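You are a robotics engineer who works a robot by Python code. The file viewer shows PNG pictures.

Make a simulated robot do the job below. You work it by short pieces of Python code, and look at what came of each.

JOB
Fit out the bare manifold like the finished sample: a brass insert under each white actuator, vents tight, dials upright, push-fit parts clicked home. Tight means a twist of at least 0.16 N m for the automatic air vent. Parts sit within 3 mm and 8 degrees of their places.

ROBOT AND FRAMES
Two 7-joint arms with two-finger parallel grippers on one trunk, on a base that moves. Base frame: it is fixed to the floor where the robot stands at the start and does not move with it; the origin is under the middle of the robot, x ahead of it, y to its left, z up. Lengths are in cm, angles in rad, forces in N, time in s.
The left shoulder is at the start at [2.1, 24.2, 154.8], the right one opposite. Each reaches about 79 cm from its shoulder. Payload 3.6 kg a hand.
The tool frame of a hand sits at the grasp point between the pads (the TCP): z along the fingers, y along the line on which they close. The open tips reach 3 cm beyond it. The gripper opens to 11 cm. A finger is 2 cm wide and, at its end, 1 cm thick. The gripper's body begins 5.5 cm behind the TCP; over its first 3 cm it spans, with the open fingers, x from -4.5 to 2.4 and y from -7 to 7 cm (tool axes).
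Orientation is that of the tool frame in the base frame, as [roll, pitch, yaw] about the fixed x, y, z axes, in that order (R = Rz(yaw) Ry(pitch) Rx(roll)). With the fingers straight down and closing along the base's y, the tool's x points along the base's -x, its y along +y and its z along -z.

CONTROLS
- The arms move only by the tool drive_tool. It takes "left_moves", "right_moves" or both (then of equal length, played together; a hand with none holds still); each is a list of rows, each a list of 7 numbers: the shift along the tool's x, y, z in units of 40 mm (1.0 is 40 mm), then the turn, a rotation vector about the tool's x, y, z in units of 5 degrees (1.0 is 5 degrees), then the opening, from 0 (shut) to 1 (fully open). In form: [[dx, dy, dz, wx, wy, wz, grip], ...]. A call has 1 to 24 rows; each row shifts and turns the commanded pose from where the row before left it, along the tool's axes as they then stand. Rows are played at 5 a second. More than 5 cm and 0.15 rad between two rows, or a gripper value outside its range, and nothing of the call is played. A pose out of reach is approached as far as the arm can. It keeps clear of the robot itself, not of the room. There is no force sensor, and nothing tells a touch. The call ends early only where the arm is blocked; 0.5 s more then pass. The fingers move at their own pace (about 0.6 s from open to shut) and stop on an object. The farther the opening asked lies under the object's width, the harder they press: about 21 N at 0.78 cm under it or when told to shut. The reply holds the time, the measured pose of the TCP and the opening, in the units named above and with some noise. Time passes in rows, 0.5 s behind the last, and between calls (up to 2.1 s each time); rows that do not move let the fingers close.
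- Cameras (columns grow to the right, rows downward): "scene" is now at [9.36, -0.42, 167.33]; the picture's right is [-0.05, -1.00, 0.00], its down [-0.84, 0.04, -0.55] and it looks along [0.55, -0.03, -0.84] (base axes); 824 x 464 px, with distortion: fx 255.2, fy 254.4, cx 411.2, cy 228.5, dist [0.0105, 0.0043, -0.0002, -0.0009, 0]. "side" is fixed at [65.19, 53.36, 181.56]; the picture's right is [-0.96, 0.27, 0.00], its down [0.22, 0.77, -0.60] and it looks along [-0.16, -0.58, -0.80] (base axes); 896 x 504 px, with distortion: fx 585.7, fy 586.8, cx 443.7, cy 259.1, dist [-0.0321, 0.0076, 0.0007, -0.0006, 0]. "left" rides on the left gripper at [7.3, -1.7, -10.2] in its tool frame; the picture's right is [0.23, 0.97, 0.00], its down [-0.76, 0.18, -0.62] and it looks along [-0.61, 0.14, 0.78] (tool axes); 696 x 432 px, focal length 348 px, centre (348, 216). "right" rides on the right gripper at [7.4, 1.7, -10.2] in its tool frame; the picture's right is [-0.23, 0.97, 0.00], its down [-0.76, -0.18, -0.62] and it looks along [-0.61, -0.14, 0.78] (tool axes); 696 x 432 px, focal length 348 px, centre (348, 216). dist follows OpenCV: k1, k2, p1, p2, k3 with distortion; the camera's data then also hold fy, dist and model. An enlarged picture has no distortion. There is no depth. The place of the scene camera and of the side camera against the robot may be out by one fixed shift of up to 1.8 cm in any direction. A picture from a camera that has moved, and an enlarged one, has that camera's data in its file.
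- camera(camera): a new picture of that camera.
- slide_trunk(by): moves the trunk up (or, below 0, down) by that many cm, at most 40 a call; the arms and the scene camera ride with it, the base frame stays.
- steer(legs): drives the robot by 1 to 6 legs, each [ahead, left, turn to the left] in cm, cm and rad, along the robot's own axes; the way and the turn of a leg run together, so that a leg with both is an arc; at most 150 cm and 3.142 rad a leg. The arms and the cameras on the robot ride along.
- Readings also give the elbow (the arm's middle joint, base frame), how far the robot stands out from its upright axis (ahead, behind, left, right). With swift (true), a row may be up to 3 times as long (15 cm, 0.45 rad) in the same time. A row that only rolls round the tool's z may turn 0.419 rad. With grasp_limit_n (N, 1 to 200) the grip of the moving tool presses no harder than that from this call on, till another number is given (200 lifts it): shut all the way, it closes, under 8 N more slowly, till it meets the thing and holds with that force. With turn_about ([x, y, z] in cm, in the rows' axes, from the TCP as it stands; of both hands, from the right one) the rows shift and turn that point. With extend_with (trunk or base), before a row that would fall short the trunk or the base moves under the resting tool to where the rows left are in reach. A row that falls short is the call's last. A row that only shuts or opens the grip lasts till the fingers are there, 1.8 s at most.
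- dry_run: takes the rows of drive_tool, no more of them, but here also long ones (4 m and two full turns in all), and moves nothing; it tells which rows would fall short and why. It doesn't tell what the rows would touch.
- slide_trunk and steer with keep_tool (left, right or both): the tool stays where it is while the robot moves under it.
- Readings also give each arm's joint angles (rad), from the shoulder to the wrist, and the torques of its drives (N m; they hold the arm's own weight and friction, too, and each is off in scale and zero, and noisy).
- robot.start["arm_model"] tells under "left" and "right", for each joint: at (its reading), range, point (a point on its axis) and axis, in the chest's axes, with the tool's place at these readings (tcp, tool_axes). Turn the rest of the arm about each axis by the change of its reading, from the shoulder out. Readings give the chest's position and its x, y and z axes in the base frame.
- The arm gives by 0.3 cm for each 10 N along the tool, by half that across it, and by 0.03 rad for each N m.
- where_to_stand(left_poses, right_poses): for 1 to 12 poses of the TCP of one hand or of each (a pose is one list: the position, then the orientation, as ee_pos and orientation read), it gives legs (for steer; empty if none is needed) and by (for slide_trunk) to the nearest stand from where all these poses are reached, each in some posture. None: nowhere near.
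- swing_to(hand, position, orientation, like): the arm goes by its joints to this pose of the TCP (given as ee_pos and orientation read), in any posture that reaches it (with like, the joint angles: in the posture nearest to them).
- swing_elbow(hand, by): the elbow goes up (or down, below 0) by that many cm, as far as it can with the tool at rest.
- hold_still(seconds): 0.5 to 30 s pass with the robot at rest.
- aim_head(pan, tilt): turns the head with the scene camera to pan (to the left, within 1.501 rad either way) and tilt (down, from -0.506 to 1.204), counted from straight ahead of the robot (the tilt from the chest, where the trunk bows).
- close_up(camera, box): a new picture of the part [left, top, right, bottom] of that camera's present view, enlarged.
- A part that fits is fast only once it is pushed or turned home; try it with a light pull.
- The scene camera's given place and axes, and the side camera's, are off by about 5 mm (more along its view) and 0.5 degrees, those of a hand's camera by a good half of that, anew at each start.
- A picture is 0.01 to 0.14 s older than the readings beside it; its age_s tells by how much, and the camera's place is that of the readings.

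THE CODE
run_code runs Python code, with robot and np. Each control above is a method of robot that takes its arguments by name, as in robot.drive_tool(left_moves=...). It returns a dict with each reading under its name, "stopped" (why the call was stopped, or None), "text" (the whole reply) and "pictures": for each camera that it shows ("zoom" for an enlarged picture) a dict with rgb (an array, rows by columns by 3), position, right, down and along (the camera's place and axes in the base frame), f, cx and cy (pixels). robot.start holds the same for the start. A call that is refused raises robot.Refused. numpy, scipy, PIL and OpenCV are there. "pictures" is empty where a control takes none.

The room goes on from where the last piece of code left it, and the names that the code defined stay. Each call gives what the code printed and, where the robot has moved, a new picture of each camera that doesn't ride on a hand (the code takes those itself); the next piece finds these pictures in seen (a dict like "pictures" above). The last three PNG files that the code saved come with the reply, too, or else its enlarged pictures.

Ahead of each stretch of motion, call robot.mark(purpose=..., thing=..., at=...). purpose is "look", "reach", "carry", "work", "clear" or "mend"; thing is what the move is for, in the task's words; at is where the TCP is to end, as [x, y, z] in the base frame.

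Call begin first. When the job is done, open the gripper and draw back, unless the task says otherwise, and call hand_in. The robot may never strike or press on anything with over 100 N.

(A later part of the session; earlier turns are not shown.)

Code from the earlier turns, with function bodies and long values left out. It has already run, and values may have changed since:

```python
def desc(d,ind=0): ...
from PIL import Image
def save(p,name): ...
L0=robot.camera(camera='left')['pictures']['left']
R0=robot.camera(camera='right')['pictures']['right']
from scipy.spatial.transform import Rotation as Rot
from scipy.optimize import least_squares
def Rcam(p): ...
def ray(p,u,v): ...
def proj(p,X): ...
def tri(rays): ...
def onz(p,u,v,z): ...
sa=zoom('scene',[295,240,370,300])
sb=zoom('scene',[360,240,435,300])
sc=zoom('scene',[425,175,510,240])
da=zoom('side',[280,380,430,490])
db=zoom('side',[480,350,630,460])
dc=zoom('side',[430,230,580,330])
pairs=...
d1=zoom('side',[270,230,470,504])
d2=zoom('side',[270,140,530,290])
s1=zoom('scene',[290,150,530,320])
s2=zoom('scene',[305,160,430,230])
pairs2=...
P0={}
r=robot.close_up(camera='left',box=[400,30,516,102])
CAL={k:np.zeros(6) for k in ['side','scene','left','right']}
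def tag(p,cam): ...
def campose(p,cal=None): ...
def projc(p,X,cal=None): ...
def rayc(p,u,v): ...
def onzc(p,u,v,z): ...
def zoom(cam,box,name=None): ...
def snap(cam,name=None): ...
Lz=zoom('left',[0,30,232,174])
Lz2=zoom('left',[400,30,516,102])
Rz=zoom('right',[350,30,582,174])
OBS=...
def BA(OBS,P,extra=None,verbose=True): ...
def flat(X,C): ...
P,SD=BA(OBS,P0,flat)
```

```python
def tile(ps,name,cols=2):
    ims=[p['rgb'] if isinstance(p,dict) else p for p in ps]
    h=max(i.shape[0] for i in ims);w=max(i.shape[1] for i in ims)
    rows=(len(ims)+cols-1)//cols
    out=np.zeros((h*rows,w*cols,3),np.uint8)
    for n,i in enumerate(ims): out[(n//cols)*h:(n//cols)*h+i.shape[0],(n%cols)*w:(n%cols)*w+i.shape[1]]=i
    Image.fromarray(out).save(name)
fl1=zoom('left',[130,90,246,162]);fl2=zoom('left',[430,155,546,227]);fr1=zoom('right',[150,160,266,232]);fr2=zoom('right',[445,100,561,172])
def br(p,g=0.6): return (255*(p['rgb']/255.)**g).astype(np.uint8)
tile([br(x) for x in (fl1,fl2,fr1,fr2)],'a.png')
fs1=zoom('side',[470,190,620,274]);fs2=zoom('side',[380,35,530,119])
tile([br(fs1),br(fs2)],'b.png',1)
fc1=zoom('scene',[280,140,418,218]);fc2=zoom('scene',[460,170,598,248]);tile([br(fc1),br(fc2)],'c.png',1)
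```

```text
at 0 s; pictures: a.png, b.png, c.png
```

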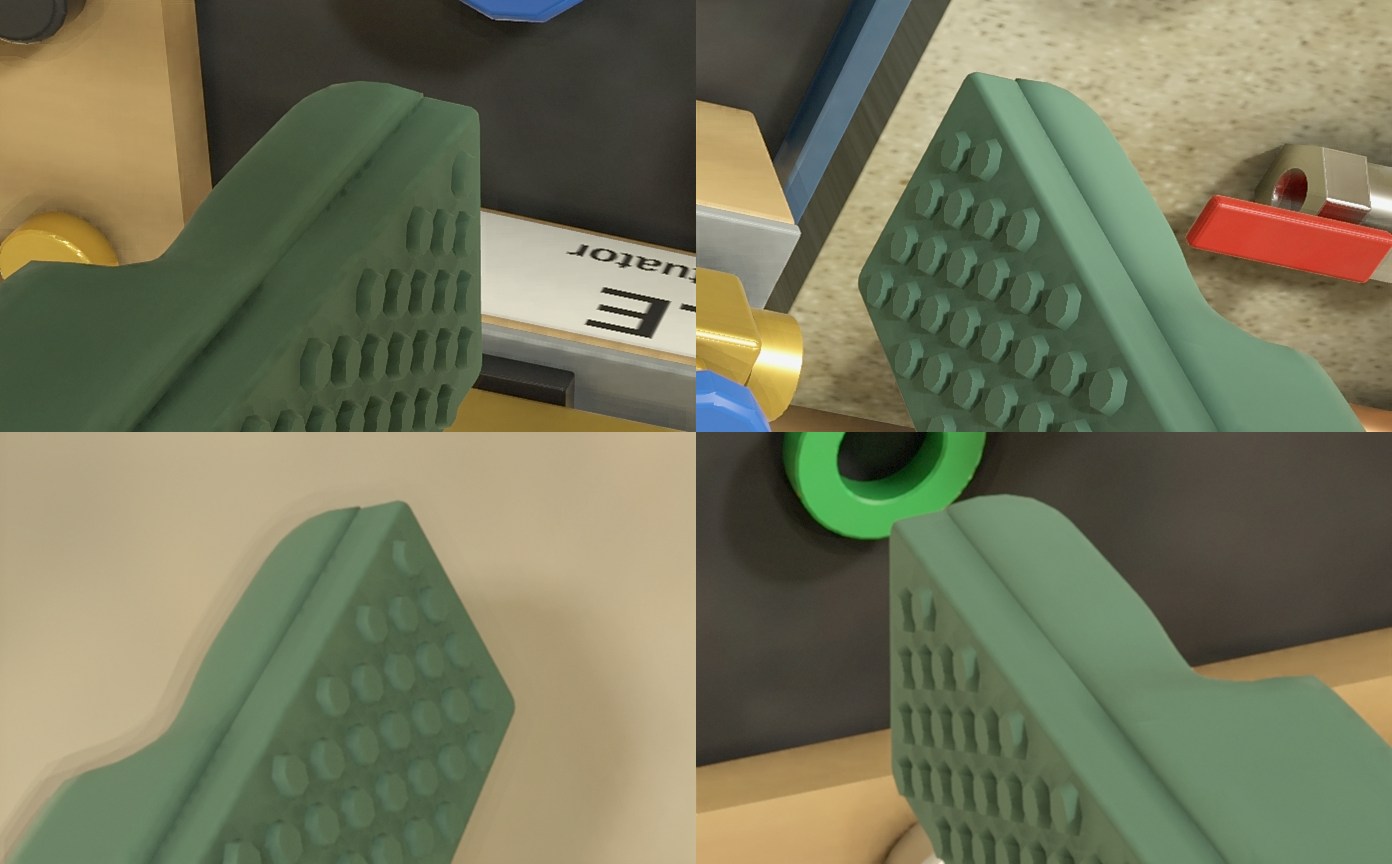

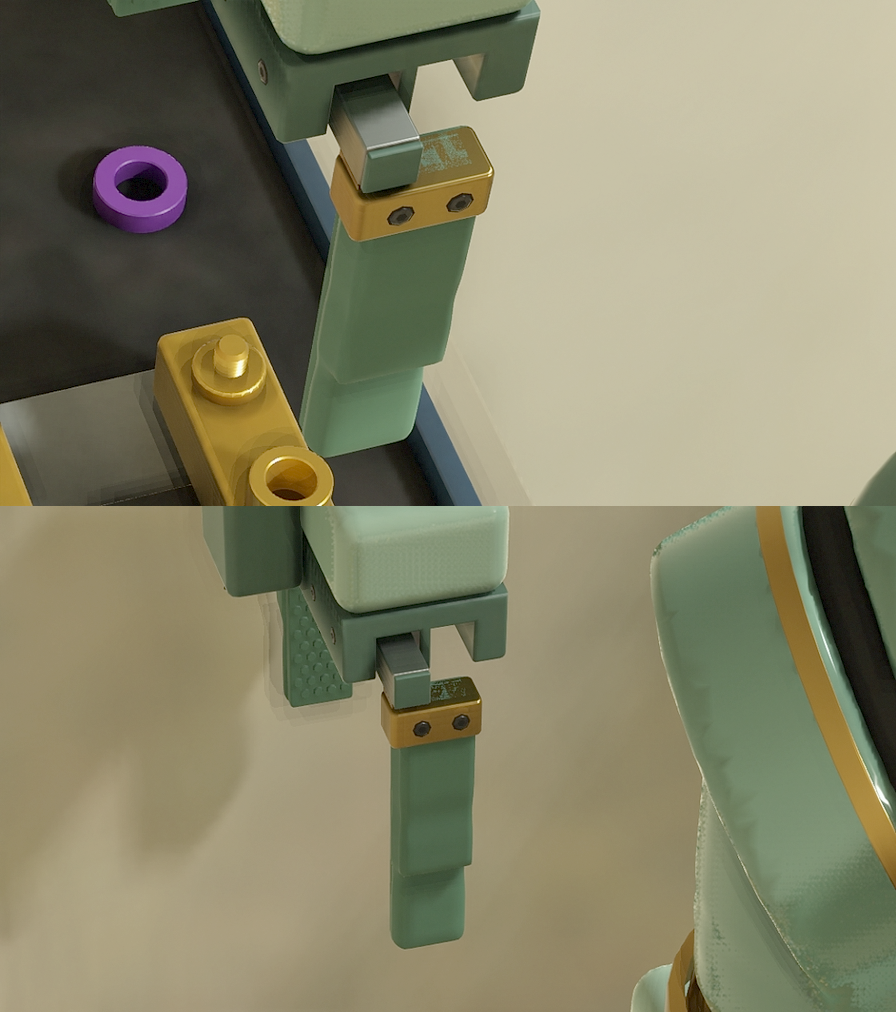

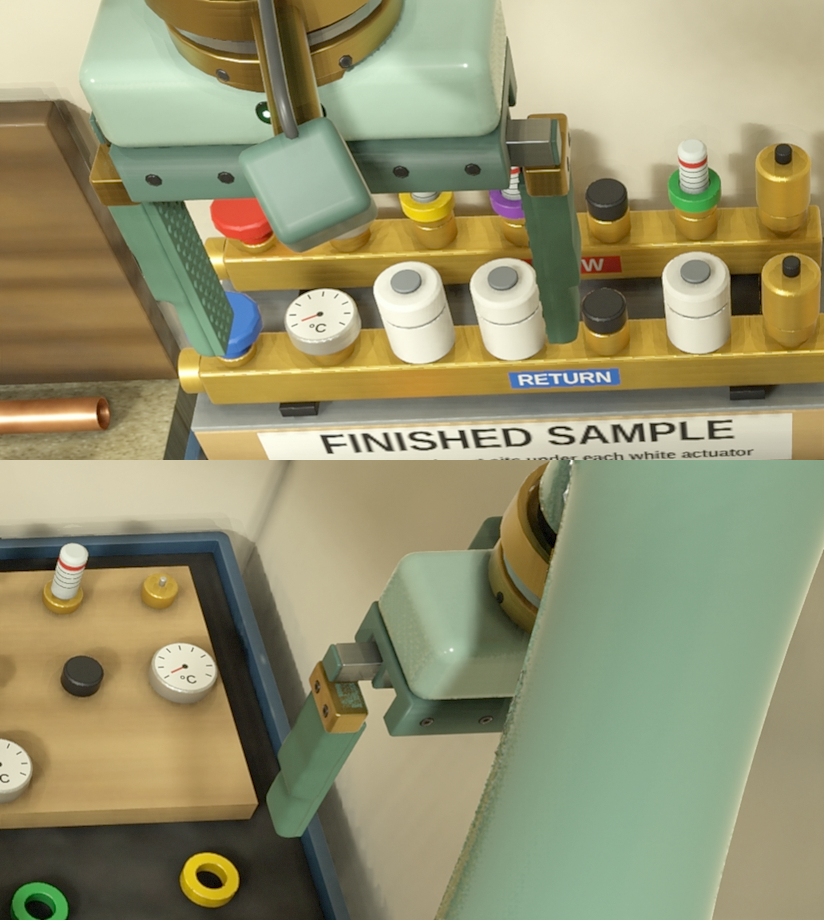

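```python
pi=np.pi
def ws(**k):
    r=robot.where_to_stand(**k); print(k if len(str(k))<150 else '', r['text'].replace('\n',' '))
D=[pi,0,pi]
for pos in ([71.4,-29.5,101],[71.4,-11.5,102],[65,-29.5,101],[65,-17.5,101],[58.4,-11.4,101],[51.7,-28.5,99],[46.6,17,104],[38.2,17,104],[46.6,22,104]):
    ws(right_poses=[pos+D])
for pos in ([55,26.7,101],[55,-2,100],[58.4,-11.4,101],[58.4,-17.5,101],[45,-26.5,100]):
    ws(left_poses=[pos+D])
def Rtool(o): return Rot.from_euler('xyz',o).as_matrix()
st=robot.start
def dry(hand,pos,ori=D,r=None):
    r=r or st
    R=Rtool(r[hand+'_orientation']);p=np.array(r[hand+'_ee_pos'])
    row=list(R.T@(np.array(pos)-p)/4)+list(np.degrees(Rot.from_matrix(R.T@Rtool(ori)).as_rotvec())/5)+[0.5]
    print(hand,pos,robot.dry_run(**{hand+'_moves':[row]})['text'])
dry('right',[71.4,-29.5,101]);dry('right',[65,-17.5,101]);dry('right',[58.4,-17.5,101]);dry('right',[46.6,17,104]);dry('left',[55,26.7,101])
S0=snap('scene');D0=snap('side')
zoom('side',[150,0,450,230],'a.png');zoom('side',[540,200,896,504],'b.png');zoom('scene',[250,280,560,440],'c.png')
```

```text
{'right_poses': [[71.4, -29.5, 101, 3.141592653589793, 0, 3.141592653589793]]} legs: [[0.0, -7.5, 0.0], [0.0, 0.0, 1.047]] by: -30.0
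{'right_poses': [[71.4, -11.5, 102, 3.141592653589793, 0, 3.141592653589793]]} legs: [[0.0, 0.0, 1.047]] by: -30.0
{'right_poses': [[65, -29.5, 101, 3.141592653589793, 0, 3.141592653589793]]} legs: [[0.0, 0.0, 0.524]] by: -40.0
{'right_poses': [[65, -17.5, 101, 3.141592653589793, 0, 3.141592653589793]]} legs: [[0.0, 0.0, 0.524]] by: -30.0
{'right_poses': [[58.4, -11.4, 101, 3.141592653589793, 0, 3.141592653589793]]} legs: [[0.0, 0.0, 0.262]] by: -30.0
{'right_poses': [[51.7, -28.5, 99, 3.141592653589793, 0, 3.141592653589793]]} legs: [] by: -30.0
{'right_poses': [[46.6, 17, 104, 3.141592653589793, 0, 3.141592653589793]]} legs: [[0.0, 0.0, 0.524]] by: -30.0
{'right_poses': [[38.2, 17, 104, 3.141592653589793, 0, 3.141592653589793]]} legs: [[0.0, 0.0, 0.262]] by: -40.0
{'right_poses': [[46.6, 22, 104, 3.141592653589793, 0, 3.141592653589793]]} legs: [[0.0, 0.0, 0.524]] by: -40.0
{'left_poses': [[55, 26.7, 101, 3.141592653589793, 0, 3.141592653589793]]} legs: [] by: -40.0
{'left_poses': [[55, -2, 100, 3.141592653589793, 0, 3.141592653589793]]} legs: [[0.0, 0.0, -0.262]] by: -40.0
{'left_poses': [[58.4, -11.4, 101, 3.141592653589793, 0, 3.141592653589793]]} legs: [[0.0, 0.0, -0.524]] by: -40.0
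{'left_poses': [[58.4, -17.5, 101, 3.141592653589793, 0, 3.141592653589793]]} legs: [[0.0, -7.5, 0.0], [0.0, 0.0, -0.524]] by: -40.0
{'left_poses': [[45, -26.5, 100, 3.141592653589793, 0, 3.141592653589793]]} legs: [[0.0, -7.5, 0.0], [0.0, 0.0, -0.524]] by: -30.0
right [71.4, -29.5, 101] right hand would fall short: row 1 (row 1: the arm is stretched; short by 17.7 cm and 0.0 rad; the last pose is in reach with the trunk moved by -55.0 cm; with extend_with the robot looks for a place from which the rows are in reach)
right [65, -17.5, 101] right hand would fall short: row 1 (row 1: the arm is stretched; short by 13.0 cm and 0.0 rad; the last pose is in reach with the trunk moved by -30.0 cm; with extend_with the robot looks for a place from which the rows are in reach)
right [58.4, -17.5, 101] right hand would fall short: row 1 (row 1: the arm is stretched; short by 7.2 cm and 0.0 rad; the last pose is in reach with the trunk moved by -25.0 cm; with extend_with the robot looks for a place from which the rows are in reach)
right [46.6, 17, 104] right hand would fall short: row 1 (row 1: the arm would meet the robot's body; short by 17.6 cm and 0.0 rad; the last pose is in reach with the trunk moved by -45.0 cm; with extend_with the robot looks for a place from which the rows are in reach)
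left [55, 26.7, 101] left hand would fall short: row 1 (row 1: the arm is stretched; short by 4.2 cm and 0.0 rad; the last pose is in reach with the trunk moved by -15.0 cm; with extend_with the robot looks for a place from which the rows are in reach)
at 0 s; pictures: scene, side, a.png, b.png, c.png
```

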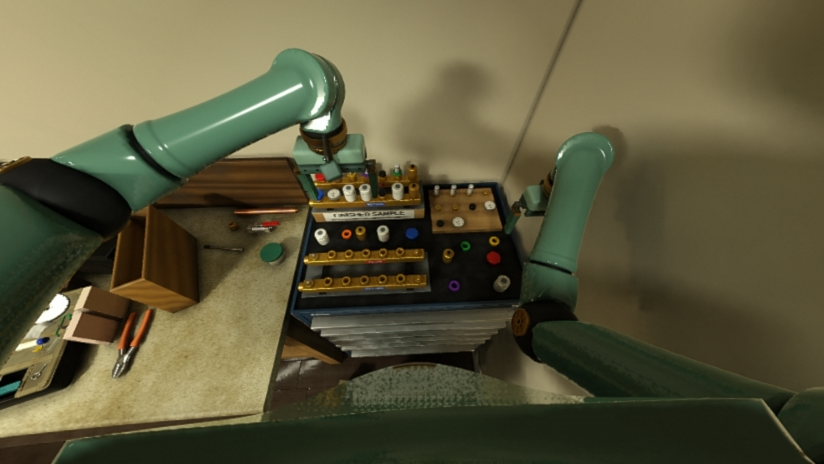

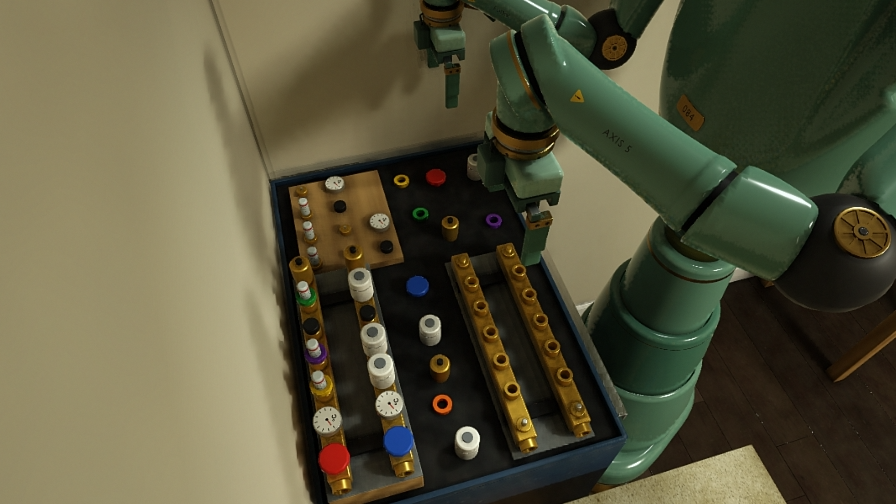

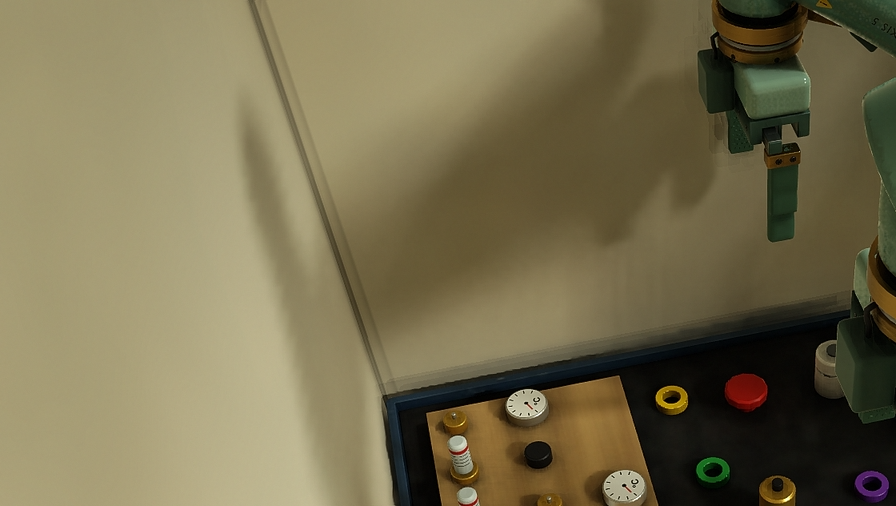

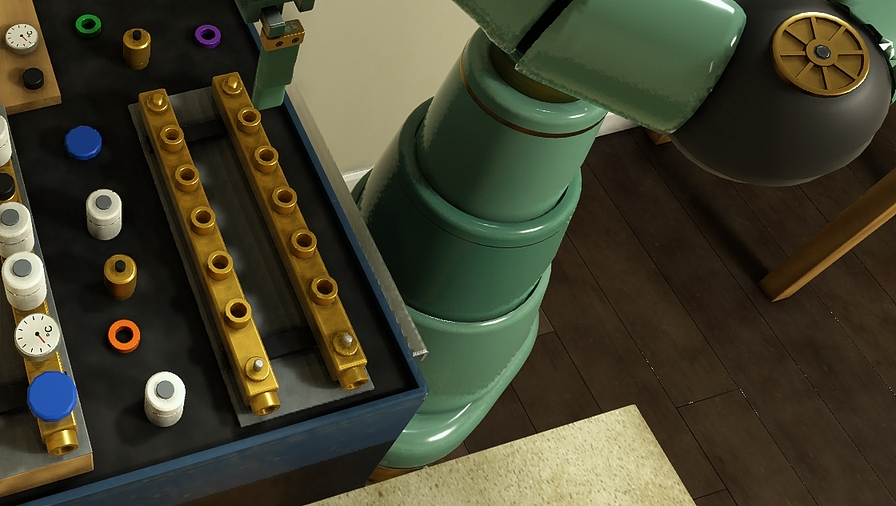

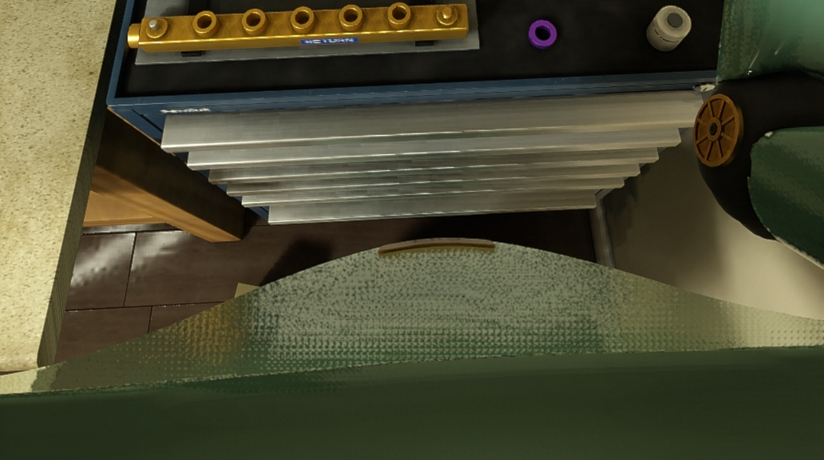

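```python
wa=zoom('side',[150,0,450,230]);wb=zoom('side',[540,200,896,504]);wc=zoom('scene',[250,280,560,440]);wd=zoom('scene',[440,0,700,330])
def T(*o): return tri([rayc(*a) for a in o])
print('cart FL',T((wb,427,393),(wc,107,104)))
print('handle',T((wb,427,355),(wc,162,148)))
print('bench',T((wb,636,405),(wc,48,368)))
print('cart BR rim',T((wa,385,397),(sc,618,50)))
# wall corner: vertical line
def vline(obs):
    A=[];b=[]
    for p,u,v in obs:
        o,d=rayc(p,u,v); n=np.array([-d[1],d[0]]);n/=np.linalg.norm(n);A.append(n);b.append(n@o[:2])
    return np.linalg.lstsq(np.array(A),np.array(b),rcond=None)
print(vline([(wa,255,5),(wa,388,392),(wd,466,3),(wd,361,250)]))
print('skirting',onzc(wb,355,175,8),onzc(wb,625,118,8),onzc(wc,606,230,8))
print('leg behind',onzc(wb,770,290,0),onzc(wb,660,140,0))
print('base', [onzc(wb,*q,z) for q in [(420,468),(545,320),(470,440)] for z in (15,25)])
print('bench leg',onzc(wc,243,240,0))
save(zoom('side',[560,300,760,504]),'a.png')
save(zoom('scene',[0,130,330,464]),'b.png')
save(zoom('side',[560,0,896,330]),'c.png')
```

```text
cart FL (array([31.605, 32.49 , 96.976]), [0.09658643275593806, 0.0965864327559368])
handle (array([28.018, 27.835, 92.284]), [0.06080744479069481, 0.06080744479068905])
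bench (array([ 9.119, 36.873, 88.676]), [0.17921125888525477, 0.17921125888526357])
cart BR rim (array([ 77.345, -35.484,  96.762]), [0.12000372684406653, 0.12000372684404785])
(array([ 77.359, -37.194]), array([0.06]), np.int32(2), array([1.786, 0.9  ]))
skirting [-11.069 -37.625   8.   ] [-75.601 -35.226   8.   ] [ 25.91  -38.083   8.   ]
leg behind [-86.119   7.237   0.   ] [-86.354 -31.678   0.   ]
base [array([ 5.293, 23.026, 15.   ]), array([ 8.945, 24.884, 25.   ]), array([-29.101,   4.952,  15.   ]), array([-23.393,   7.89 ,  25.   ]), array([-5.112, 21.089, 15.   ]), array([-0.838, 23.062, 25.   ])]
bench leg [28.631 39.935  0.   ]
at 0 s; pictures: a.png, b.png, c.png
```

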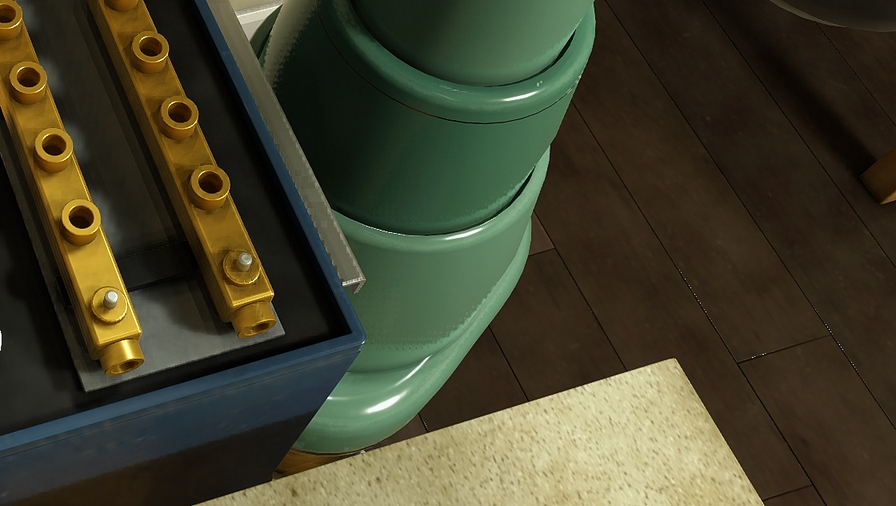

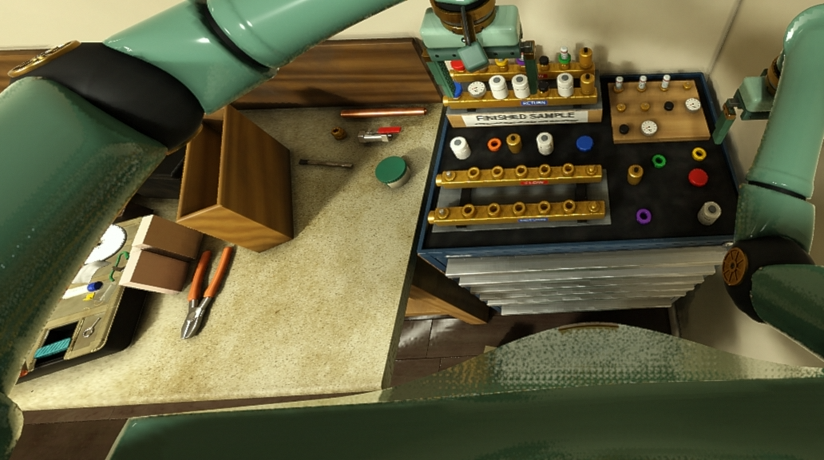

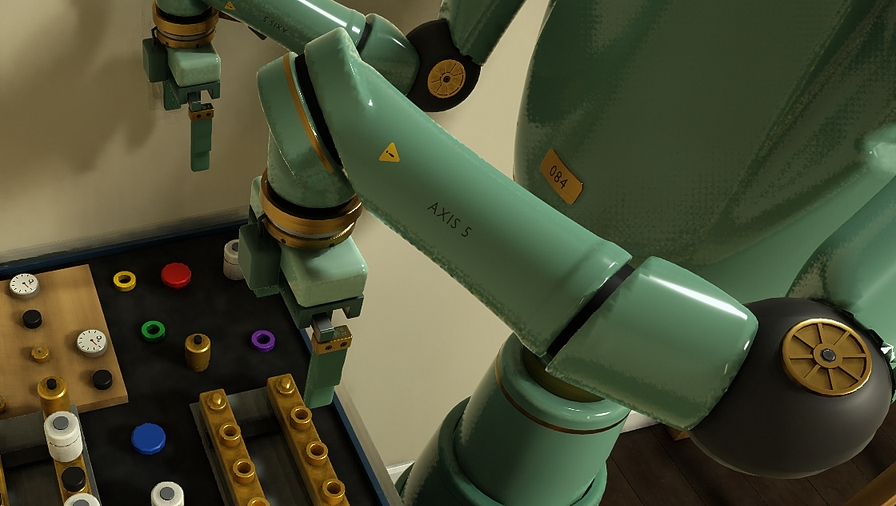

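```python
import re
AM=robot.start['arm_model']
def fk(hand,q):
    m=AM[hand];R=np.eye(3);t=np.zeros(3);pts=[];ax=[]
    for i in range(7):
        a=np.array(m['axis'][i]);a=a/np.linalg.norm(a);p=np.array(m['point'][i])
        pts.append(R@p+t);ax.append(R@a)
        Ri=Rot.from_rotvec(a*(q[i]-m['at'][i])).as_matrix()
        t=t+R@(p-Ri@p);R=R@Ri
    return R@np.array(m['tcp'])+t,R@np.array(m['tool_axes']).T,np.array(pts),np.array(ax)
print(fk('right',np.zeros(7))[0],fk('right',np.zeros(7))[2],fk('right',np.zeros(7))[3])
def dryq(hand,pos,ori=D,r=None):
    r=r or st
    R=Rtool(r[hand+'_orientation']);p=np.array(r[hand+'_ee_pos'])
    row=list(R.T@(np.array(pos)-p)/4)+list(np.degrees(Rot.from_matrix(R.T@Rtool(ori)).as_rotvec())/5)+[0.5]
    return robot.dry_run(**{hand+'_moves':[row]})['text']
for x in (56,58,60,62,64,66,68,70,72,74,76):
    t=dryq('right',[x,-24,101]);m=re.search(r'trunk moved by (\S+)',t);print(x,m.group(1) if m else t)
print(onzc(wc,245,290,0),onzc(wc,245,290,10))
b1=zoom('side',[580,440,680,504],'a.png');b2=zoom('scene',[320,360,390,400],'b.png')
```

```text
[  1.988 -24.173 -78.97 ] [[  1.94  -17.37    0.03 ]
 [  1.94  -24.17    0.03 ]
 [  1.941 -24.173  -9.333]
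 [  4.864 -24.17  -31.171]
 [  1.955 -24.167 -40.39 ]
 [  1.973 -24.173 -59.97 ]
 [  1.979 -24.176 -65.47 ]] [[ 0.    -1.     0.   ]
 [-1.     0.    -0.   ]
 [ 0.001  0.    -1.   ]
 [ 0.    -1.    -0.   ]
 [ 0.     0.    -1.   ]
 [ 0.    -0.866 -0.5  ]
 [ 0.001  0.    -1.   ]]
56 -20.0
58 -25.0
60 -15.0
62 -20.0
64 -25.0
66 -35.0
68 -40.0
70 -45.0
72 -60.0
74 -15.0;
76 -30.0;
[19.144 38.584  0.   ] [18.646 36.336 10.   ]
at 0 s; pictures: scene, side, a.png, b.png
```

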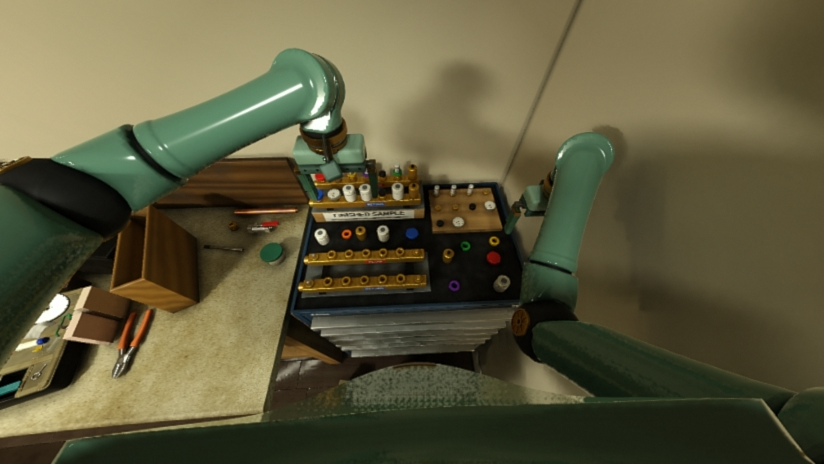

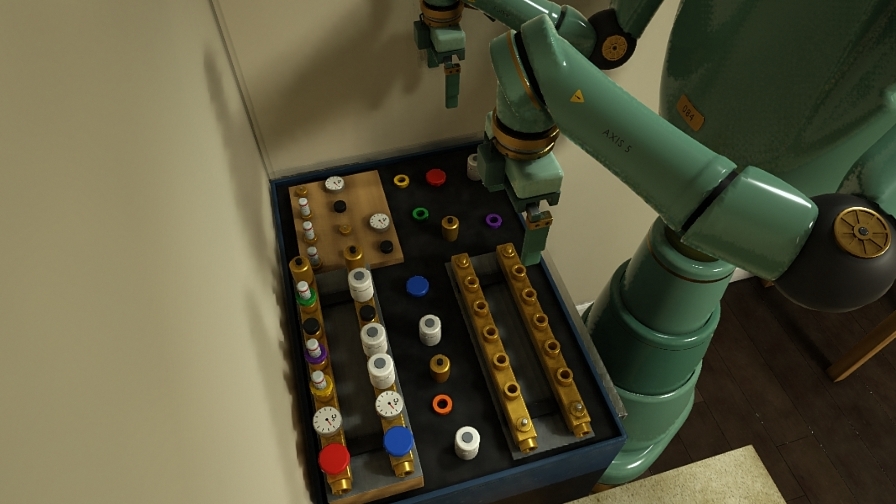

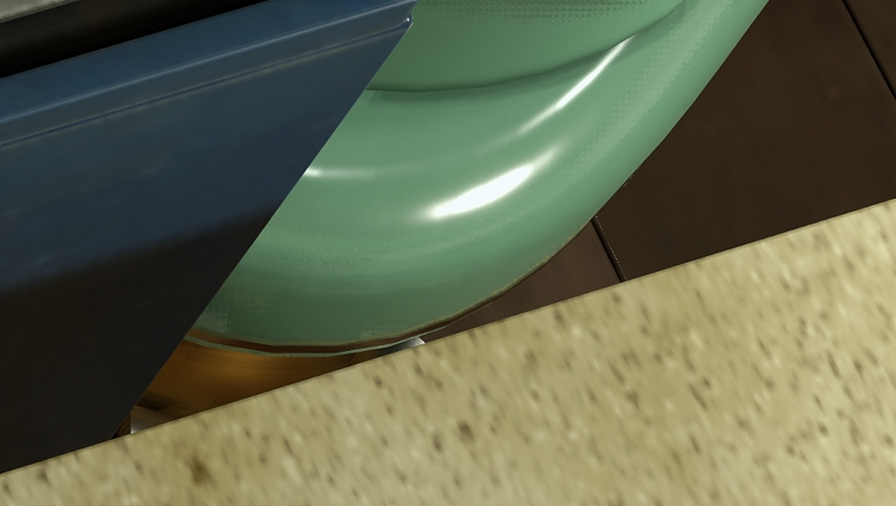

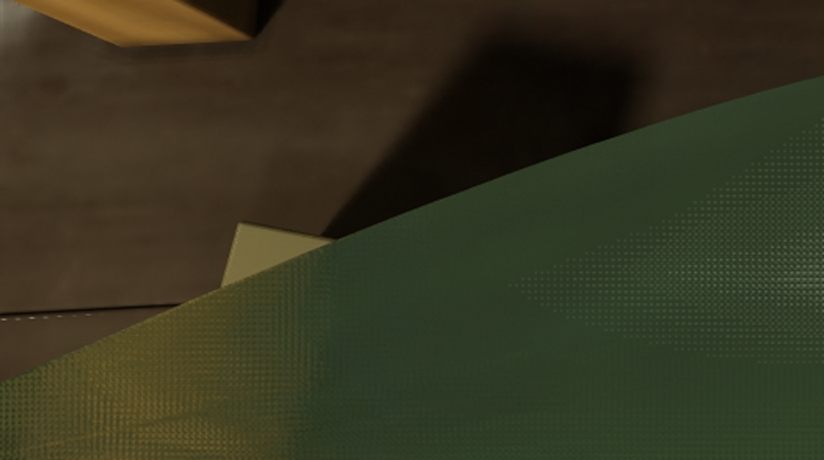

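```python
print(dryq('right',[74,-24,101]));print(dryq('right',[60,-24,101]))
def tostand(pos,ori,sx,sy,h):
    Rz=Rot.from_euler('z',h).as_matrix()
    p=Rz.T@(np.array(pos,float)-[sx,sy,0]);R=Rz.T@Rtool(ori)
    return list(map(float,p))+list(map(float,Rot.from_matrix(R).as_euler('xyz')))
def Dy(yaw): return [pi,0,pi+yaw]
keyR=[[71.4,-29.5,101],[71.4,-11.5,102],[65,-17.5,106],[46.6,22,104],[38.2,22,104],[46.6,27.3,104],[38.2,2,104],[38.2,-3,104],[36.5,-26.7,100],[37,-13.5,99],[51.7,-28.5,99]]
for sx,sy,h in [(0,6,.524),(0,8,.7),(5,8,.524),(8,8,.3),(10,10,0.),(0,0,.785),(4,4,.7),(12,8,.3)]:
    r=robot.where_to_stand(right_poses=[tostand(p,Dy(0),sx,sy,h) for p in keyR]);print((sx,sy,h),r['text'].replace('\n',' '))
```

```text
right hand would fall short: row 1 (row 1: the arm is stretched; short by 19.9 cm and 0.0 rad; no clear posture reaches the last pose from here; it does with the base 20.0 cm ahead and 0.0 to the left and the trunk moved by -15.0; with extend_with the robot looks for a place from which the rows are in reach)
right hand would fall short: row 1 (row 1: the arm is stretched; short by 7.9 cm and 0.0 rad; the last pose is in reach with the trunk moved by -15.0 cm; with extend_with the robot looks for a place from which the rows are in reach)
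(0, 6, 0.524) legs: [[0.0, -7.5, 0.0], [0.0, 0.0, 0.524]] by: -10.0
(0, 8, 0.7) legs: [[0.0, -7.5, 0.0], [0.0, 0.0, 0.262]] by: -10.0
(5, 8, 0.524) legs: [[0.0, -7.5, 0.0], [0.0, 0.0, 0.262]] by: -10.0
(8, 8, 0.3) legs: [[0.0, -7.5, 0.0], [0.0, 0.0, 0.524]] by: -10.0
(10, 10, 0.0) legs: [[0.0, 0.0, 0.524]] by: -10.0
(0, 0, 0.785) legs: [[0.0, -7.5, 0.0], [0.0, 0.0, 0.524]] by: -10.0
(4, 4, 0.7) legs: [[0.0, -7.5, 0.0], [0.0, 0.0, 0.262]] by: -10.0
(12, 8, 0.3) legs: [[0.0, -7.5, 0.0], [0.0, 0.0, 0.524]] by: -10.0
at 0 s; pictures: scene, side
```

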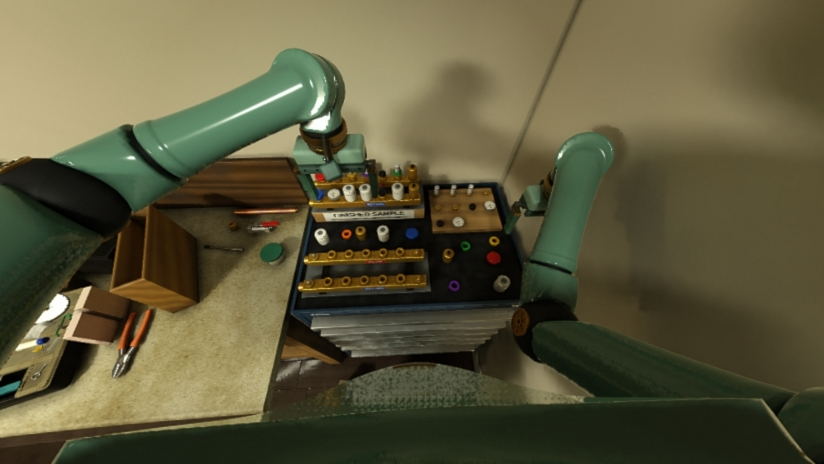

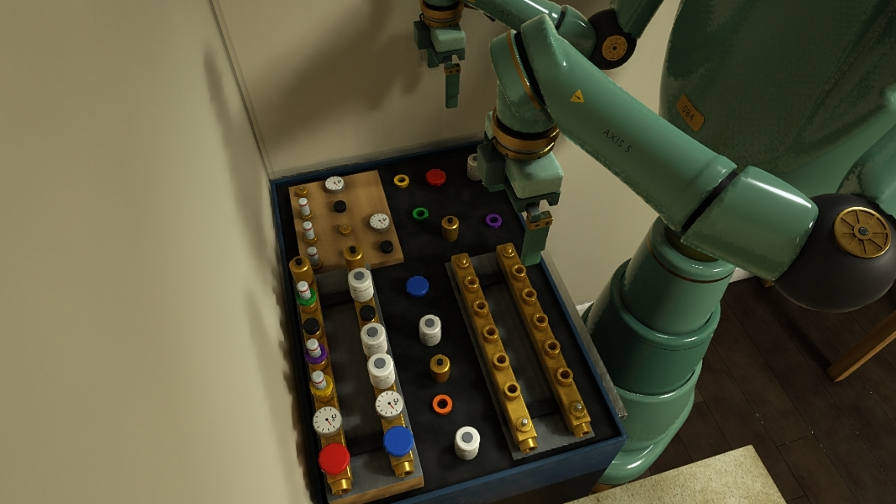

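```python
b3=zoom('side',[560,300,760,504])
for z in (12,16,20):
    pts=[onzc(b1,u,v,z)[:2] for u,v in [(190,337),(250,351),(320,353),(400,341),(500,292),(590,216),(680,110),(765,0)]]+[onzc(b3,u,v,z)[:2] for u,v in [(480,330),(520,272),(530,245),(529,225)]]
    print(z,np.round(pts,1).tolist())
def onx(p,u,v,x):
    o,d=rayc(p,u,v); return o+d*(x-o[0])/d[0]
print([onx(wc,u,v,28.0) for u,v in [(162,148),(188,167),(210,183),(228,196),(243,207),(268,223)]])
print('box',onzc(S0,195,303,88.7),onzc(S0,172,313,88.7),onzc(S0,197,240,88.7))
print(onx(S0,110,290,onzc(S0,172,313,88.7)[0]))
def ik(hand,p,R,q0,iters=60,qref=None):
    q=np.array(q0,float);rg=np.array(AM[hand]['range'])
    for _ in range(iters):
        t,Rt,pts,ax=fk(hand,q)
        e=np.r_[p-t,20*Rot.from_matrix(R@Rt.T).as_rotvec()]
        if np.linalg.norm(e)<1e-3: break
        J=np.r_[np.cross(ax,t-pts).T,20*ax.T]
        dq=J.T@np.linalg.solve(J@J.T+0.5*np.eye(6),e)
        q=np.clip(q+dq*min(1,.3/np.abs(dq).max()),rg[:,0],rg[:,1])
    return q,np.linalg.norm(e)
zoom('side',[560,230,710,330],'a.png')
zoom('side',[630,0,896,300],'b.png')
```

```text
12 [[10.9, 20.2], [9.0, 21.2], [6.6, 22.0], [3.6, 22.4], [-0.7, 21.8], [-5.2, 20.2], [-10.3, 17.5], [-15.5, 14.6], [-17.1, 13.4], [-25.6, 8.1], [-28.6, 5.3], [-29.9, 2.8]]
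16 [[12.2, 21.0], [10.4, 22.0], [8.0, 22.7], [5.1, 23.1], [0.9, 22.5], [-3.5, 21.0], [-8.5, 18.4], [-13.6, 15.5], [-15.2, 14.3], [-23.4, 9.2], [-26.4, 6.4], [-27.6, 4.0]]
20 [[13.5, 21.8], [11.7, 22.7], [9.4, 23.5], [6.6, 23.8], [2.4, 23.3], [-1.8, 21.8], [-6.7, 19.2], [-11.6, 16.5], [-13.2, 15.3], [-21.3, 10.3], [-24.2, 7.6], [-25.4, 5.3]]
[array([28.   , 27.916, 92.181]), array([28.   , 28.135, 81.946]), array([28.   , 28.351, 71.241]), array([28.   , 28.548, 60.622]), array([28.   , 28.782, 49.863]), array([28.   , 28.677, 29.953])]
box [38.277 66.863 88.7  ] [35.481 72.611 88.7  ] [61.599 75.592 88.7  ]
[ 35.481  71.711 108.915]
at 0 s; pictures: a.png, b.png
```

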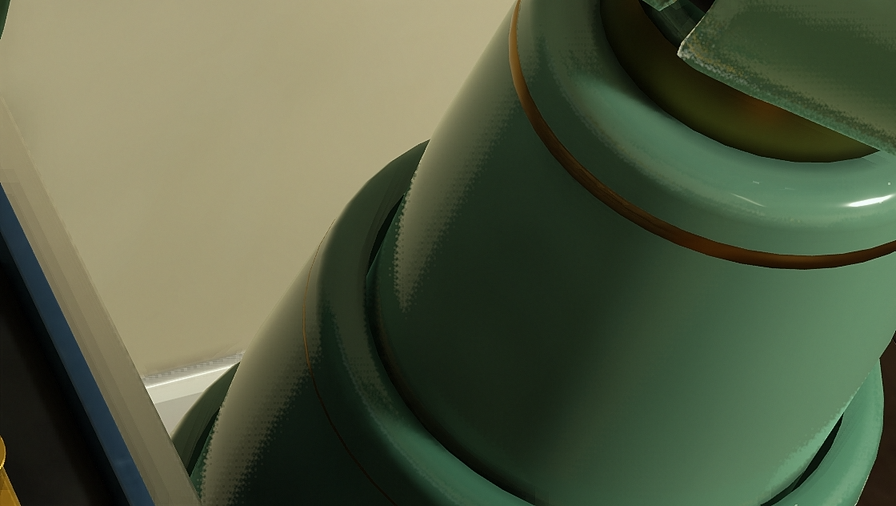

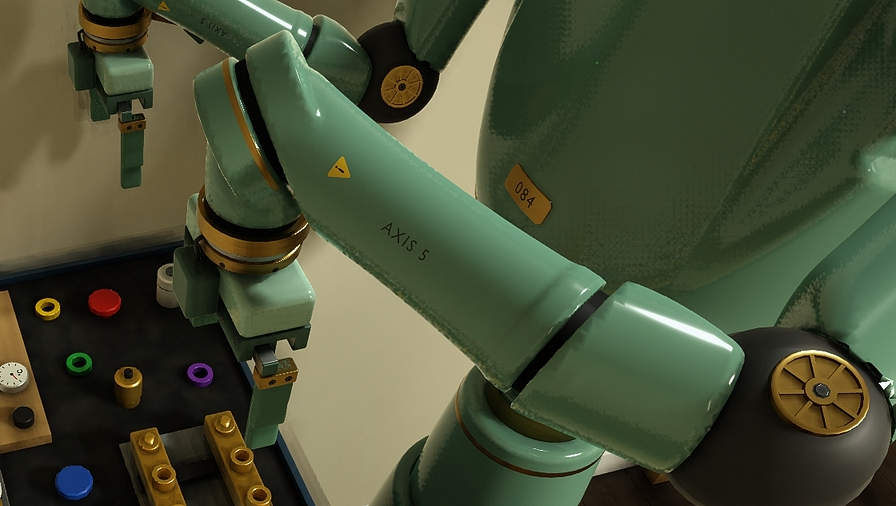

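```python
def Rv(a,t): return Rot.from_rotvec(np.array(a,float)*t).as_matrix()
t0,Rt0,p0_,a0_=fk('right',np.zeros(7));Rt0=np.round(Rt0);print(Rt0)
SH=np.array([1.94,-24.17,0.03]);E0=np.array([2.92,0,-31.2]);W0=np.array([0.,0,-60.0])
A6=np.array([0,-.8660254,-.5]);RG=np.array(AM['right']['range'])
from scipy.optimize import brentq
def wrap(a): return (a+pi)%(2*pi)-pi
def aik(p,R,psi,br=-1):
    # p,R in the chest frame; psi: 0 elbow down, + outward (to the right of the reach direction), pi up
    W=p-19*R[:,2]-SH;d=np.linalg.norm(W)
    f=lambda q:np.linalg.norm(E0+Rv([0,-1,0],q)@(W0-E0))-d
    if f(0.0)<0 or f(2.9)>0: return None
    q4=brentq(f,0.0,2.9);R4=Rv([0,-1,0],q4);Wl=E0+R4@(W0-E0)
    u=W/d;dn=np.array([0,0,-1.])+u*u[2];dn/=np.linalg.norm(dn);out=np.cross(dn,u);e=dn*np.cos(psi)+out*np.sin(psi)
    ul=Wl/d;el=np.cross(ul,[0,-1,0])*-1
    if el@np.array([-1,0,0])<0 and q4<1.5 or (q4>=1.5 and el@E0<0): el=-el
    Rs=np.c_[u,e,np.cross(u,e)]@np.c_[ul,el,np.cross(ul,el)].T
    a,b,c=Rot.from_matrix(Rs).as_euler('YXZ');sols=[]
    Rw=(Rs@R4).T@R@Rt0.T
    z=Rw@np.array([0,0,-1.]);cb=-z[2];c6=(cb-.25)/.75
    if c6<-1: return None
    q6=br*np.arccos(np.clip(c6,-1,1));z6=Rv(A6,q6)@np.array([0,0,-1.])
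    q5=wrap(-(np.arctan2(z[1],z[0])-np.arctan2(z6[1],z6[0])))
    R7=(Rv([0,0,-1],q5)@Rv(A6,q6)).T@Rw;q7=-np.arctan2(R7[1,0],R7[0,0])
    best=None
    for s in ((-a,-b,-c),(-a+pi,pi+b,-c+pi)):
        q=np.r_[wrap(np.array(s)),q4,q5,q6,q7];m=np.minimum(q-RG[:,0],RG[:,1]-q).min()
        if best is None or m>best[1]: best=(q,m)
    return best[0],best[1],SH+Rs@E0
def psi_of(q):
    t,R,pts,ax=fk('right',q);W=t-19*R[:,2]-SH;u=W/np.linalg.norm(W);dn=np.array([0,0,-1.])+u*u[2];dn/=np.linalg.norm(dn);e=pts[3]-SH
    return np.arctan2(e@np.cross(dn,u),e@dn)
q=np.array(st['right_joint angles']);t,R,_,_=fk('right',q);print(psi_of(q),aik(t,R,psi_of(q)),q)
def chestof(sx,sy,h,by):
    fw=np.interp(-by,[0,15,25,35,45],[0,1.8,3.3,5.2,9.3]);Rz=Rv([0,0,1],h)
    return np.array([sx,sy,154.86+by])+Rz@[fw,0,0],Rz@Rv([0,1,0],fw/55)
def ori(yaw,lean=0): return Rv([0,0,1],yaw)@Rv([0,1,0],-lean)@Rtool(D)
keys={'i3':([71.4,-29.5,100.5],0),'m3':([71.4,-23.4,101.2],0),'m1':([71.4,-11.4,101.2],0),'dial2':([64.9,-29.5,100.5],0),'actC':([36.5,-26.7,101],0),'purple':([37,-13.5,99],0),'yel':([51.7,-28.5,99],0),
'R6':([38.2,-2.9,111],pi/2),'R5':([38.3,2.1,111],pi/2),'R5lo':([38.3,2.1,105],0),'R0':([38.2,27.3,105],pi/2),'R1':([38.2,22,105],0),'F0':([46.6,27.3,105],pi/2),'actB':([55,26.7,101],pi/2),'F5':([46.6,2.1,111],pi/2)}
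def evalstand(sx,sy,h,by):
    c,Rc=chestof(sx,sy,h,by);print('== stand',sx,sy,h,by,'shoulder',c+Rc@SH)
    for k,(p,yaw) in keys.items():
        ok=[]
        for ps in np.radians(np.arange(-30,181,10)):
            s=aik(Rc.T@(np.array(p)-c),Rc.T@ori(yaw),ps)
            if s and s[1]>0.1: ok.append((round(np.degrees(ps)),c+Rc@s[2],s[0]))
        d=np.linalg.norm(np.array(p)+[0,0,19]-(c+Rc@SH))
        if ok: m=ok[len(ok)//2];print(f'{k:7s} d={d:.1f} psi {ok[0][0]}..{ok[-1][0]} ymin {min(o[1][1] for o in ok):.1f} mid q',np.round(m[2],2))
        else: print(k,'none d=%.1f'%d)
evalstand(2,8,1.0,-12);evalstand(3,10,0.8,-18)
```

```text
[[-1. -0.  0.]
 [-0.  1.  0.]
 [-0.  0. -1.]]
-0.3340115723741877 (array([ 0.449, -0.182,  0.361,  1.7  ,  0.891, -2.804,  0.814]), np.float64(0.058569932444699546), array([ 17.808, -19.536, -26.591])) [ 0.449 -0.182  0.361  1.7    0.892 -2.805  0.815]
== stand 2 8 1.0 -12 shoulder [ 24.165  -2.215 142.839]
i3      d=59.3 psi -30..140 ymin -21.1 mid q [-0.34  1.01  0.8   0.55  1.45 -1.57  0.2 ]
m3      d=56.5 psi -30..130 ymin -23.0 mid q [-0.32  0.87  0.89  0.91  1.36 -1.77  0.5 ]
m1      d=53.2 psi -30..130 ymin -21.0 mid q [-0.21  0.82  0.65  1.18  1.39 -1.88  0.87]
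dial2   d=54.3 psi -30..110 ymin -27.8 mid q [-0.43  0.66  1.22  1.09  1.26 -1.91  0.39]
actC    d=35.7 psi -30..70 ymin -21.8 mid q [-0.21 -0.21  1.85  2.07  1.27 -2.48  0.22]
purple  d=30.2 psi 50..180 ymin -23.2 mid q [-0.97 -0.07  0.75  2.29  1.11 -1.74  0.94]
yel     d=45.5 psi -30..170 ymin -32.4 mid q [-0.53  0.22  1.35  1.63  1.3  -2.07  0.47]
R6 none d=19.0
R5 none d=19.6
R5lo none d=23.9
R0      d=37.7 psi 30..120 ymin -0.5 mid q [ 0.93  0.82 -1.4   1.99  1.57 -1.75  1.13]
R1      d=33.7 psi 30..120 ymin -5.9 mid q [ 0.78  0.96 -1.31  2.15  1.51 -1.77  2.71]
F0      d=41.6 psi -20..120 ymin -1.6 mid q [ 0.68  0.85 -0.97  1.82  1.6  -1.89  0.83]
actB    d=48.0 psi -30..130 ymin -1.3 mid q [ 0.45  0.65 -0.48  1.49  1.4  -1.99  0.41]
F5 none d=26.2
== stand 3 10 0.8 -18 shoulder [ 23.257  -3.834 136.811]
i3      d=57.2 psi -30..130 ymin -25.7 mid q [-0.1   1.04  0.67  0.83  1.45 -1.87  0.44]
m3      d=54.6 psi -30..150 ymin -26.0 mid q [-0.2   1.05  0.55  1.07  1.6  -1.88  0.7 ]
m1      d=51.5 psi -30..150 ymin -23.3 mid q [-0.    1.02  0.26  1.29  1.62 -1.95  1.06]
dial2   d=51.9 psi -30..150 ymin -30.7 mid q [-0.54  0.9   0.9   1.26  1.61 -1.92  0.64]
actC    d=31.3 psi 40..180 ymin -33.4 mid q [ 1.05  2.38 -2.3   2.25  1.19 -0.54  0.96]
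purple none d=25.2
yel     d=42.1 psi -30..170 ymin -34.6 mid q [-1.04  0.63  0.98  1.79  1.63 -1.68  0.74]
R6 none d=16.4
R5 none d=17.5
R5lo none d=20.6
R0      d=36.8 psi 50..130 ymin 0.7 mid q [ 1.34  0.65 -1.69  2.02  1.77 -1.7   1.16]
R1      d=32.5 psi 60..120 ymin -4.5 mid q [ 1.3   0.8  -1.69  2.2   1.71 -1.71  2.76]
F0      d=41.0 psi 40..130 ymin -1.3 mid q [ 1.33  0.75 -1.62  1.84  1.81 -1.67  0.85]
actB    d=47.1 psi -20..130 ymin -1.9 mid q [ 0.81  0.64 -0.88  1.54  1.63 -2.04  0.56]
F5 none d=25.0
at 0 s; pictures: none, as the robot has not moved
```

```python
keysA={'i3':([71.4,-29.5,100.5],0,.2),'m3':([71.4,-23.4,101.2],0,.2),'dial2':([64.9,-29.5,100.5],0,0),'dial1':([58.4,-17.5,105],0,0),'cap1':([58.4,-11.4,108],0,0),
'R5':([38.3,2.1,108],.8,0),'R1':([38.2,22,108],0,0),'F1':([46.6,22,105],0,0)}
keysB={'actC':([36.5,-26.7,101],0,0),'purple':([37,-13.5,108],0,0),'yel':([51.7,-28.5,99],0,0),'red':([45,-26.5,100],0,0),'R6':([38.2,-2.9,108],.8,0),'R0':([38.2,27.3,105],pi/2,0),'F0':([46.6,27.3,105],pi/2,0),'actB':([55,26.7,101],pi/2,0),'F5':([46.6,2.1,111],pi/2,0)}
def okpsi(c,Rc,p,yaw,lean,step=10):
    ok=[]
    for ps in np.arange(-20,171,step):
        s=aik(Rc.T@(np.array(p)-c),Rc.T@ori(yaw,lean),np.radians(ps))
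        if not s: continue
        q=s[0];m=np.minimum(q-RG[:,0],RG[:,1]-q)[:6].min()
        e=c+Rc@s[2];ec=s[2]
        if m>0.12 and e[1]>-29.5 and e[2]>110 and np.hypot(ec[0]/22,ec[1]/24)>1: ok.append(int(ps))
    return ok
def runs(ok,step=10):
    out=[];
    for a in ok:
        if out and a-out[-1][1]==step: out[-1][1]=a
        else: out.append([a,a])
    return out
def show(sx,sy,h,by,keys):
    c,Rc=chestof(sx,sy,h,by);S=c+Rc@SH
    print((sx,sy,h,by),np.round(S,1),' '.join(f"{k}:{np.linalg.norm(np.array(p)-19*ori(y,l)[:,2]-S):.0f}{runs(okpsi(c,Rc,p,y,l))}" for k,(p,y,l) in keys.items()))
for s in [(4,6,.55,-15),(4,8,.55,-15),(2,8,.55,-20),(3,10,.5,-20),(2,5,.7,-12),(0,6,.7,-15),(5,8,.45,-15),(4,6,.55,-10)]:
    show(*s,keysA)
for s in [(4,6,.55,-15),(4,8,.55,-15),(4,8,.55,-5),(4,8,.55,0),(2,5,.7,-12),(2,5,.7,-3),(5,8,.45,-8)]:
    show(*s,keysB)
```

```text
(4, 6, 0.55, -15) [ 19.8 -12.7 139.8] i3:55[[-20, 40]] m3:53[[-20, 50]] dial2:52[[-20, 40]] dial1:42[[30, 40], [140, 170]] cap1:41[[40, 50], [130, 150]] R5:27[] R1:41[[40, 140]] F1:47[[20, 130]]
(4, 8, 0.55, -15) [ 19.8 -10.7 139.8] i3:55[[-20, 60]] m3:53[[-20, 60], [130, 130]] dial2:53[[-20, 40]] dial1:42[[30, 40], [140, 170]] cap1:41[[40, 50], [130, 160]] R5:26[] R1:40[[50, 140]] F1:45[[30, 130]]
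(2, 8, 0.55, -20) [ 18.5 -10.3 134.8] i3:55[[-20, 50]] m3:53[[-20, 60], [120, 120]] dial2:53[[-20, 40], [150, 150]] dial1:42[[40, 40], [140, 160]] cap1:41[[50, 50], [130, 150]] R5:25[] R1:39[[60, 140]] F1:44[[40, 130]]
(3, 10, 0.5, -20) [ 18.5  -9.1 134.8] i3:55[[-20, 60]] m3:53[[-20, 70], [120, 120]] dial2:53[[-20, 50], [140, 150]] dial1:42[[40, 50], [140, 160]] cap1:41[[50, 50], [120, 150]] R5:24[] R1:38[[60, 140]] F1:43[[40, 130]]
(2, 5, 0.7, -12) [ 20.2 -11.3 142.8] i3:56[[-20, 60], [140, 140]] m3:54[[-20, 70], [120, 130]] dial2:54[[-20, 50]] dial1:43[[-20, -10], [10, 40], [140, 170]] cap1:41[[30, 50], [130, 170]] R5:28[[40, 110]] R1:41[[40, 130]] F1:47[[-10, 130]]
(0, 6, 0.7, -15) [ 18.4 -10.1 139.8] i3:57[[-20, 80], [110, 140]] m3:55[[-20, 130]] dial2:54[[-20, 50]] dial1:44[[30, 50], [140, 160]] cap1:42[[40, 50], [120, 160]] R5:27[] R1:40[[40, 130]] F1:46[[20, 130]]
(5, 8, 0.45, -15) [ 18.9 -12.1 139.8] i3:56[[-20, 50]] m3:54[[-20, 60], [130, 130]] dial2:53[[-20, 40]] dial1:43[[30, 40], [140, 160]] cap1:42[[40, 50], [130, 150]] R5:27[] R1:41[[40, 140]] F1:47[[20, 130]]
(4, 6, 0.55, -10) [ 19.3 -13.  144.8] i3:57[[-20, 60], [130, 140]] m3:55[[-20, 70], [120, 140]] dial2:55[[-20, 40]] dial1:45[[-20, 40]] cap1:43[[-20, -20], [20, 50]] R5:30[[40, 120]] R1:44[[20, 130]] F1:49[[0, 130]]
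(4, 6, 0.55, -15) [ 19.8 -12.7 139.8] actC:29[[20, 40]] purple:21[] yel:42[[-20, -20], [20, 30], [170, 170]] red:35[[30, 30]] R6:24[] R0:47[[20, 140]] F0:51[[0, 130]] actB:56[[-10, 130]] F5:32[[60, 110], [130, 130]]
(4, 8, 0.55, -15) [ 19.8 -10.7 139.8] actC:30[[20, 50]] purple:22[] yel:43[[-20, -20], [10, 40], [170, 170]] red:36[[20, 40]] R6:24[] R0:45[[30, 140]] F0:49[[0, 130]] actB:55[[-10, 130]] F5:31[[60, 110], [130, 130]]
(4, 8, 0.55, -5) [ 18.8 -11.3 149.9] actC:38[[30, 60]] purple:29[[20, 40]] yel:49[[-20, 50]] red:43[[-20, 50]] R6:31[[10, 50], [100, 120]] R0:50[[10, 130]] F0:54[[0, 130]] actB:60[] F5:37[[20, 120]]
(4, 8, 0.55, 0) [ 18.3 -11.6 154.9] actC:42[[30, 60]] purple:34[[20, 40]] yel:53[[-20, 50], [160, 160]] red:47[[-20, 50]] R6:35[[10, 50], [90, 120]] R0:54[[10, 120]] F0:57[[0, 130]] actB:63[] F5:40[[0, 120]]
(2, 5, 0.7, -12) [ 20.2 -11.3 142.8] actC:32[[30, 50]] purple:23[] yel:44[[-20, 40], [170, 170]] red:38[[-20, 40]] R6:25[] R0:47[[0, 130]] F0:50[[-10, 130]] actB:56[[-20, 130]] F5:32[[50, 110], [130, 140]]
(2, 5, 0.7, -3) [ 19.3 -12.  151.9] actC:39[[30, 60]] purple:31[[20, 40]] yel:50[[-20, 50]] red:44[[-20, 50]] R6:33[[10, 40], [100, 120]] R0:52[[0, 130]] F0:55[[-10, 130]] actB:62[] F5:38[[0, 120]]
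(5, 8, 0.45, -8) [ 18.1 -12.5 146.9] actC:36[[20, 50]] purple:27[] yel:47[[-20, 40]] red:41[[-20, 40]] R6:30[[20, 40], [100, 110]] R0:50[[10, 130]] F0:54[[0, 130]] actB:60[] F5:36[[40, 120]]
at 0 s; pictures: none, as the robot has not moved
```

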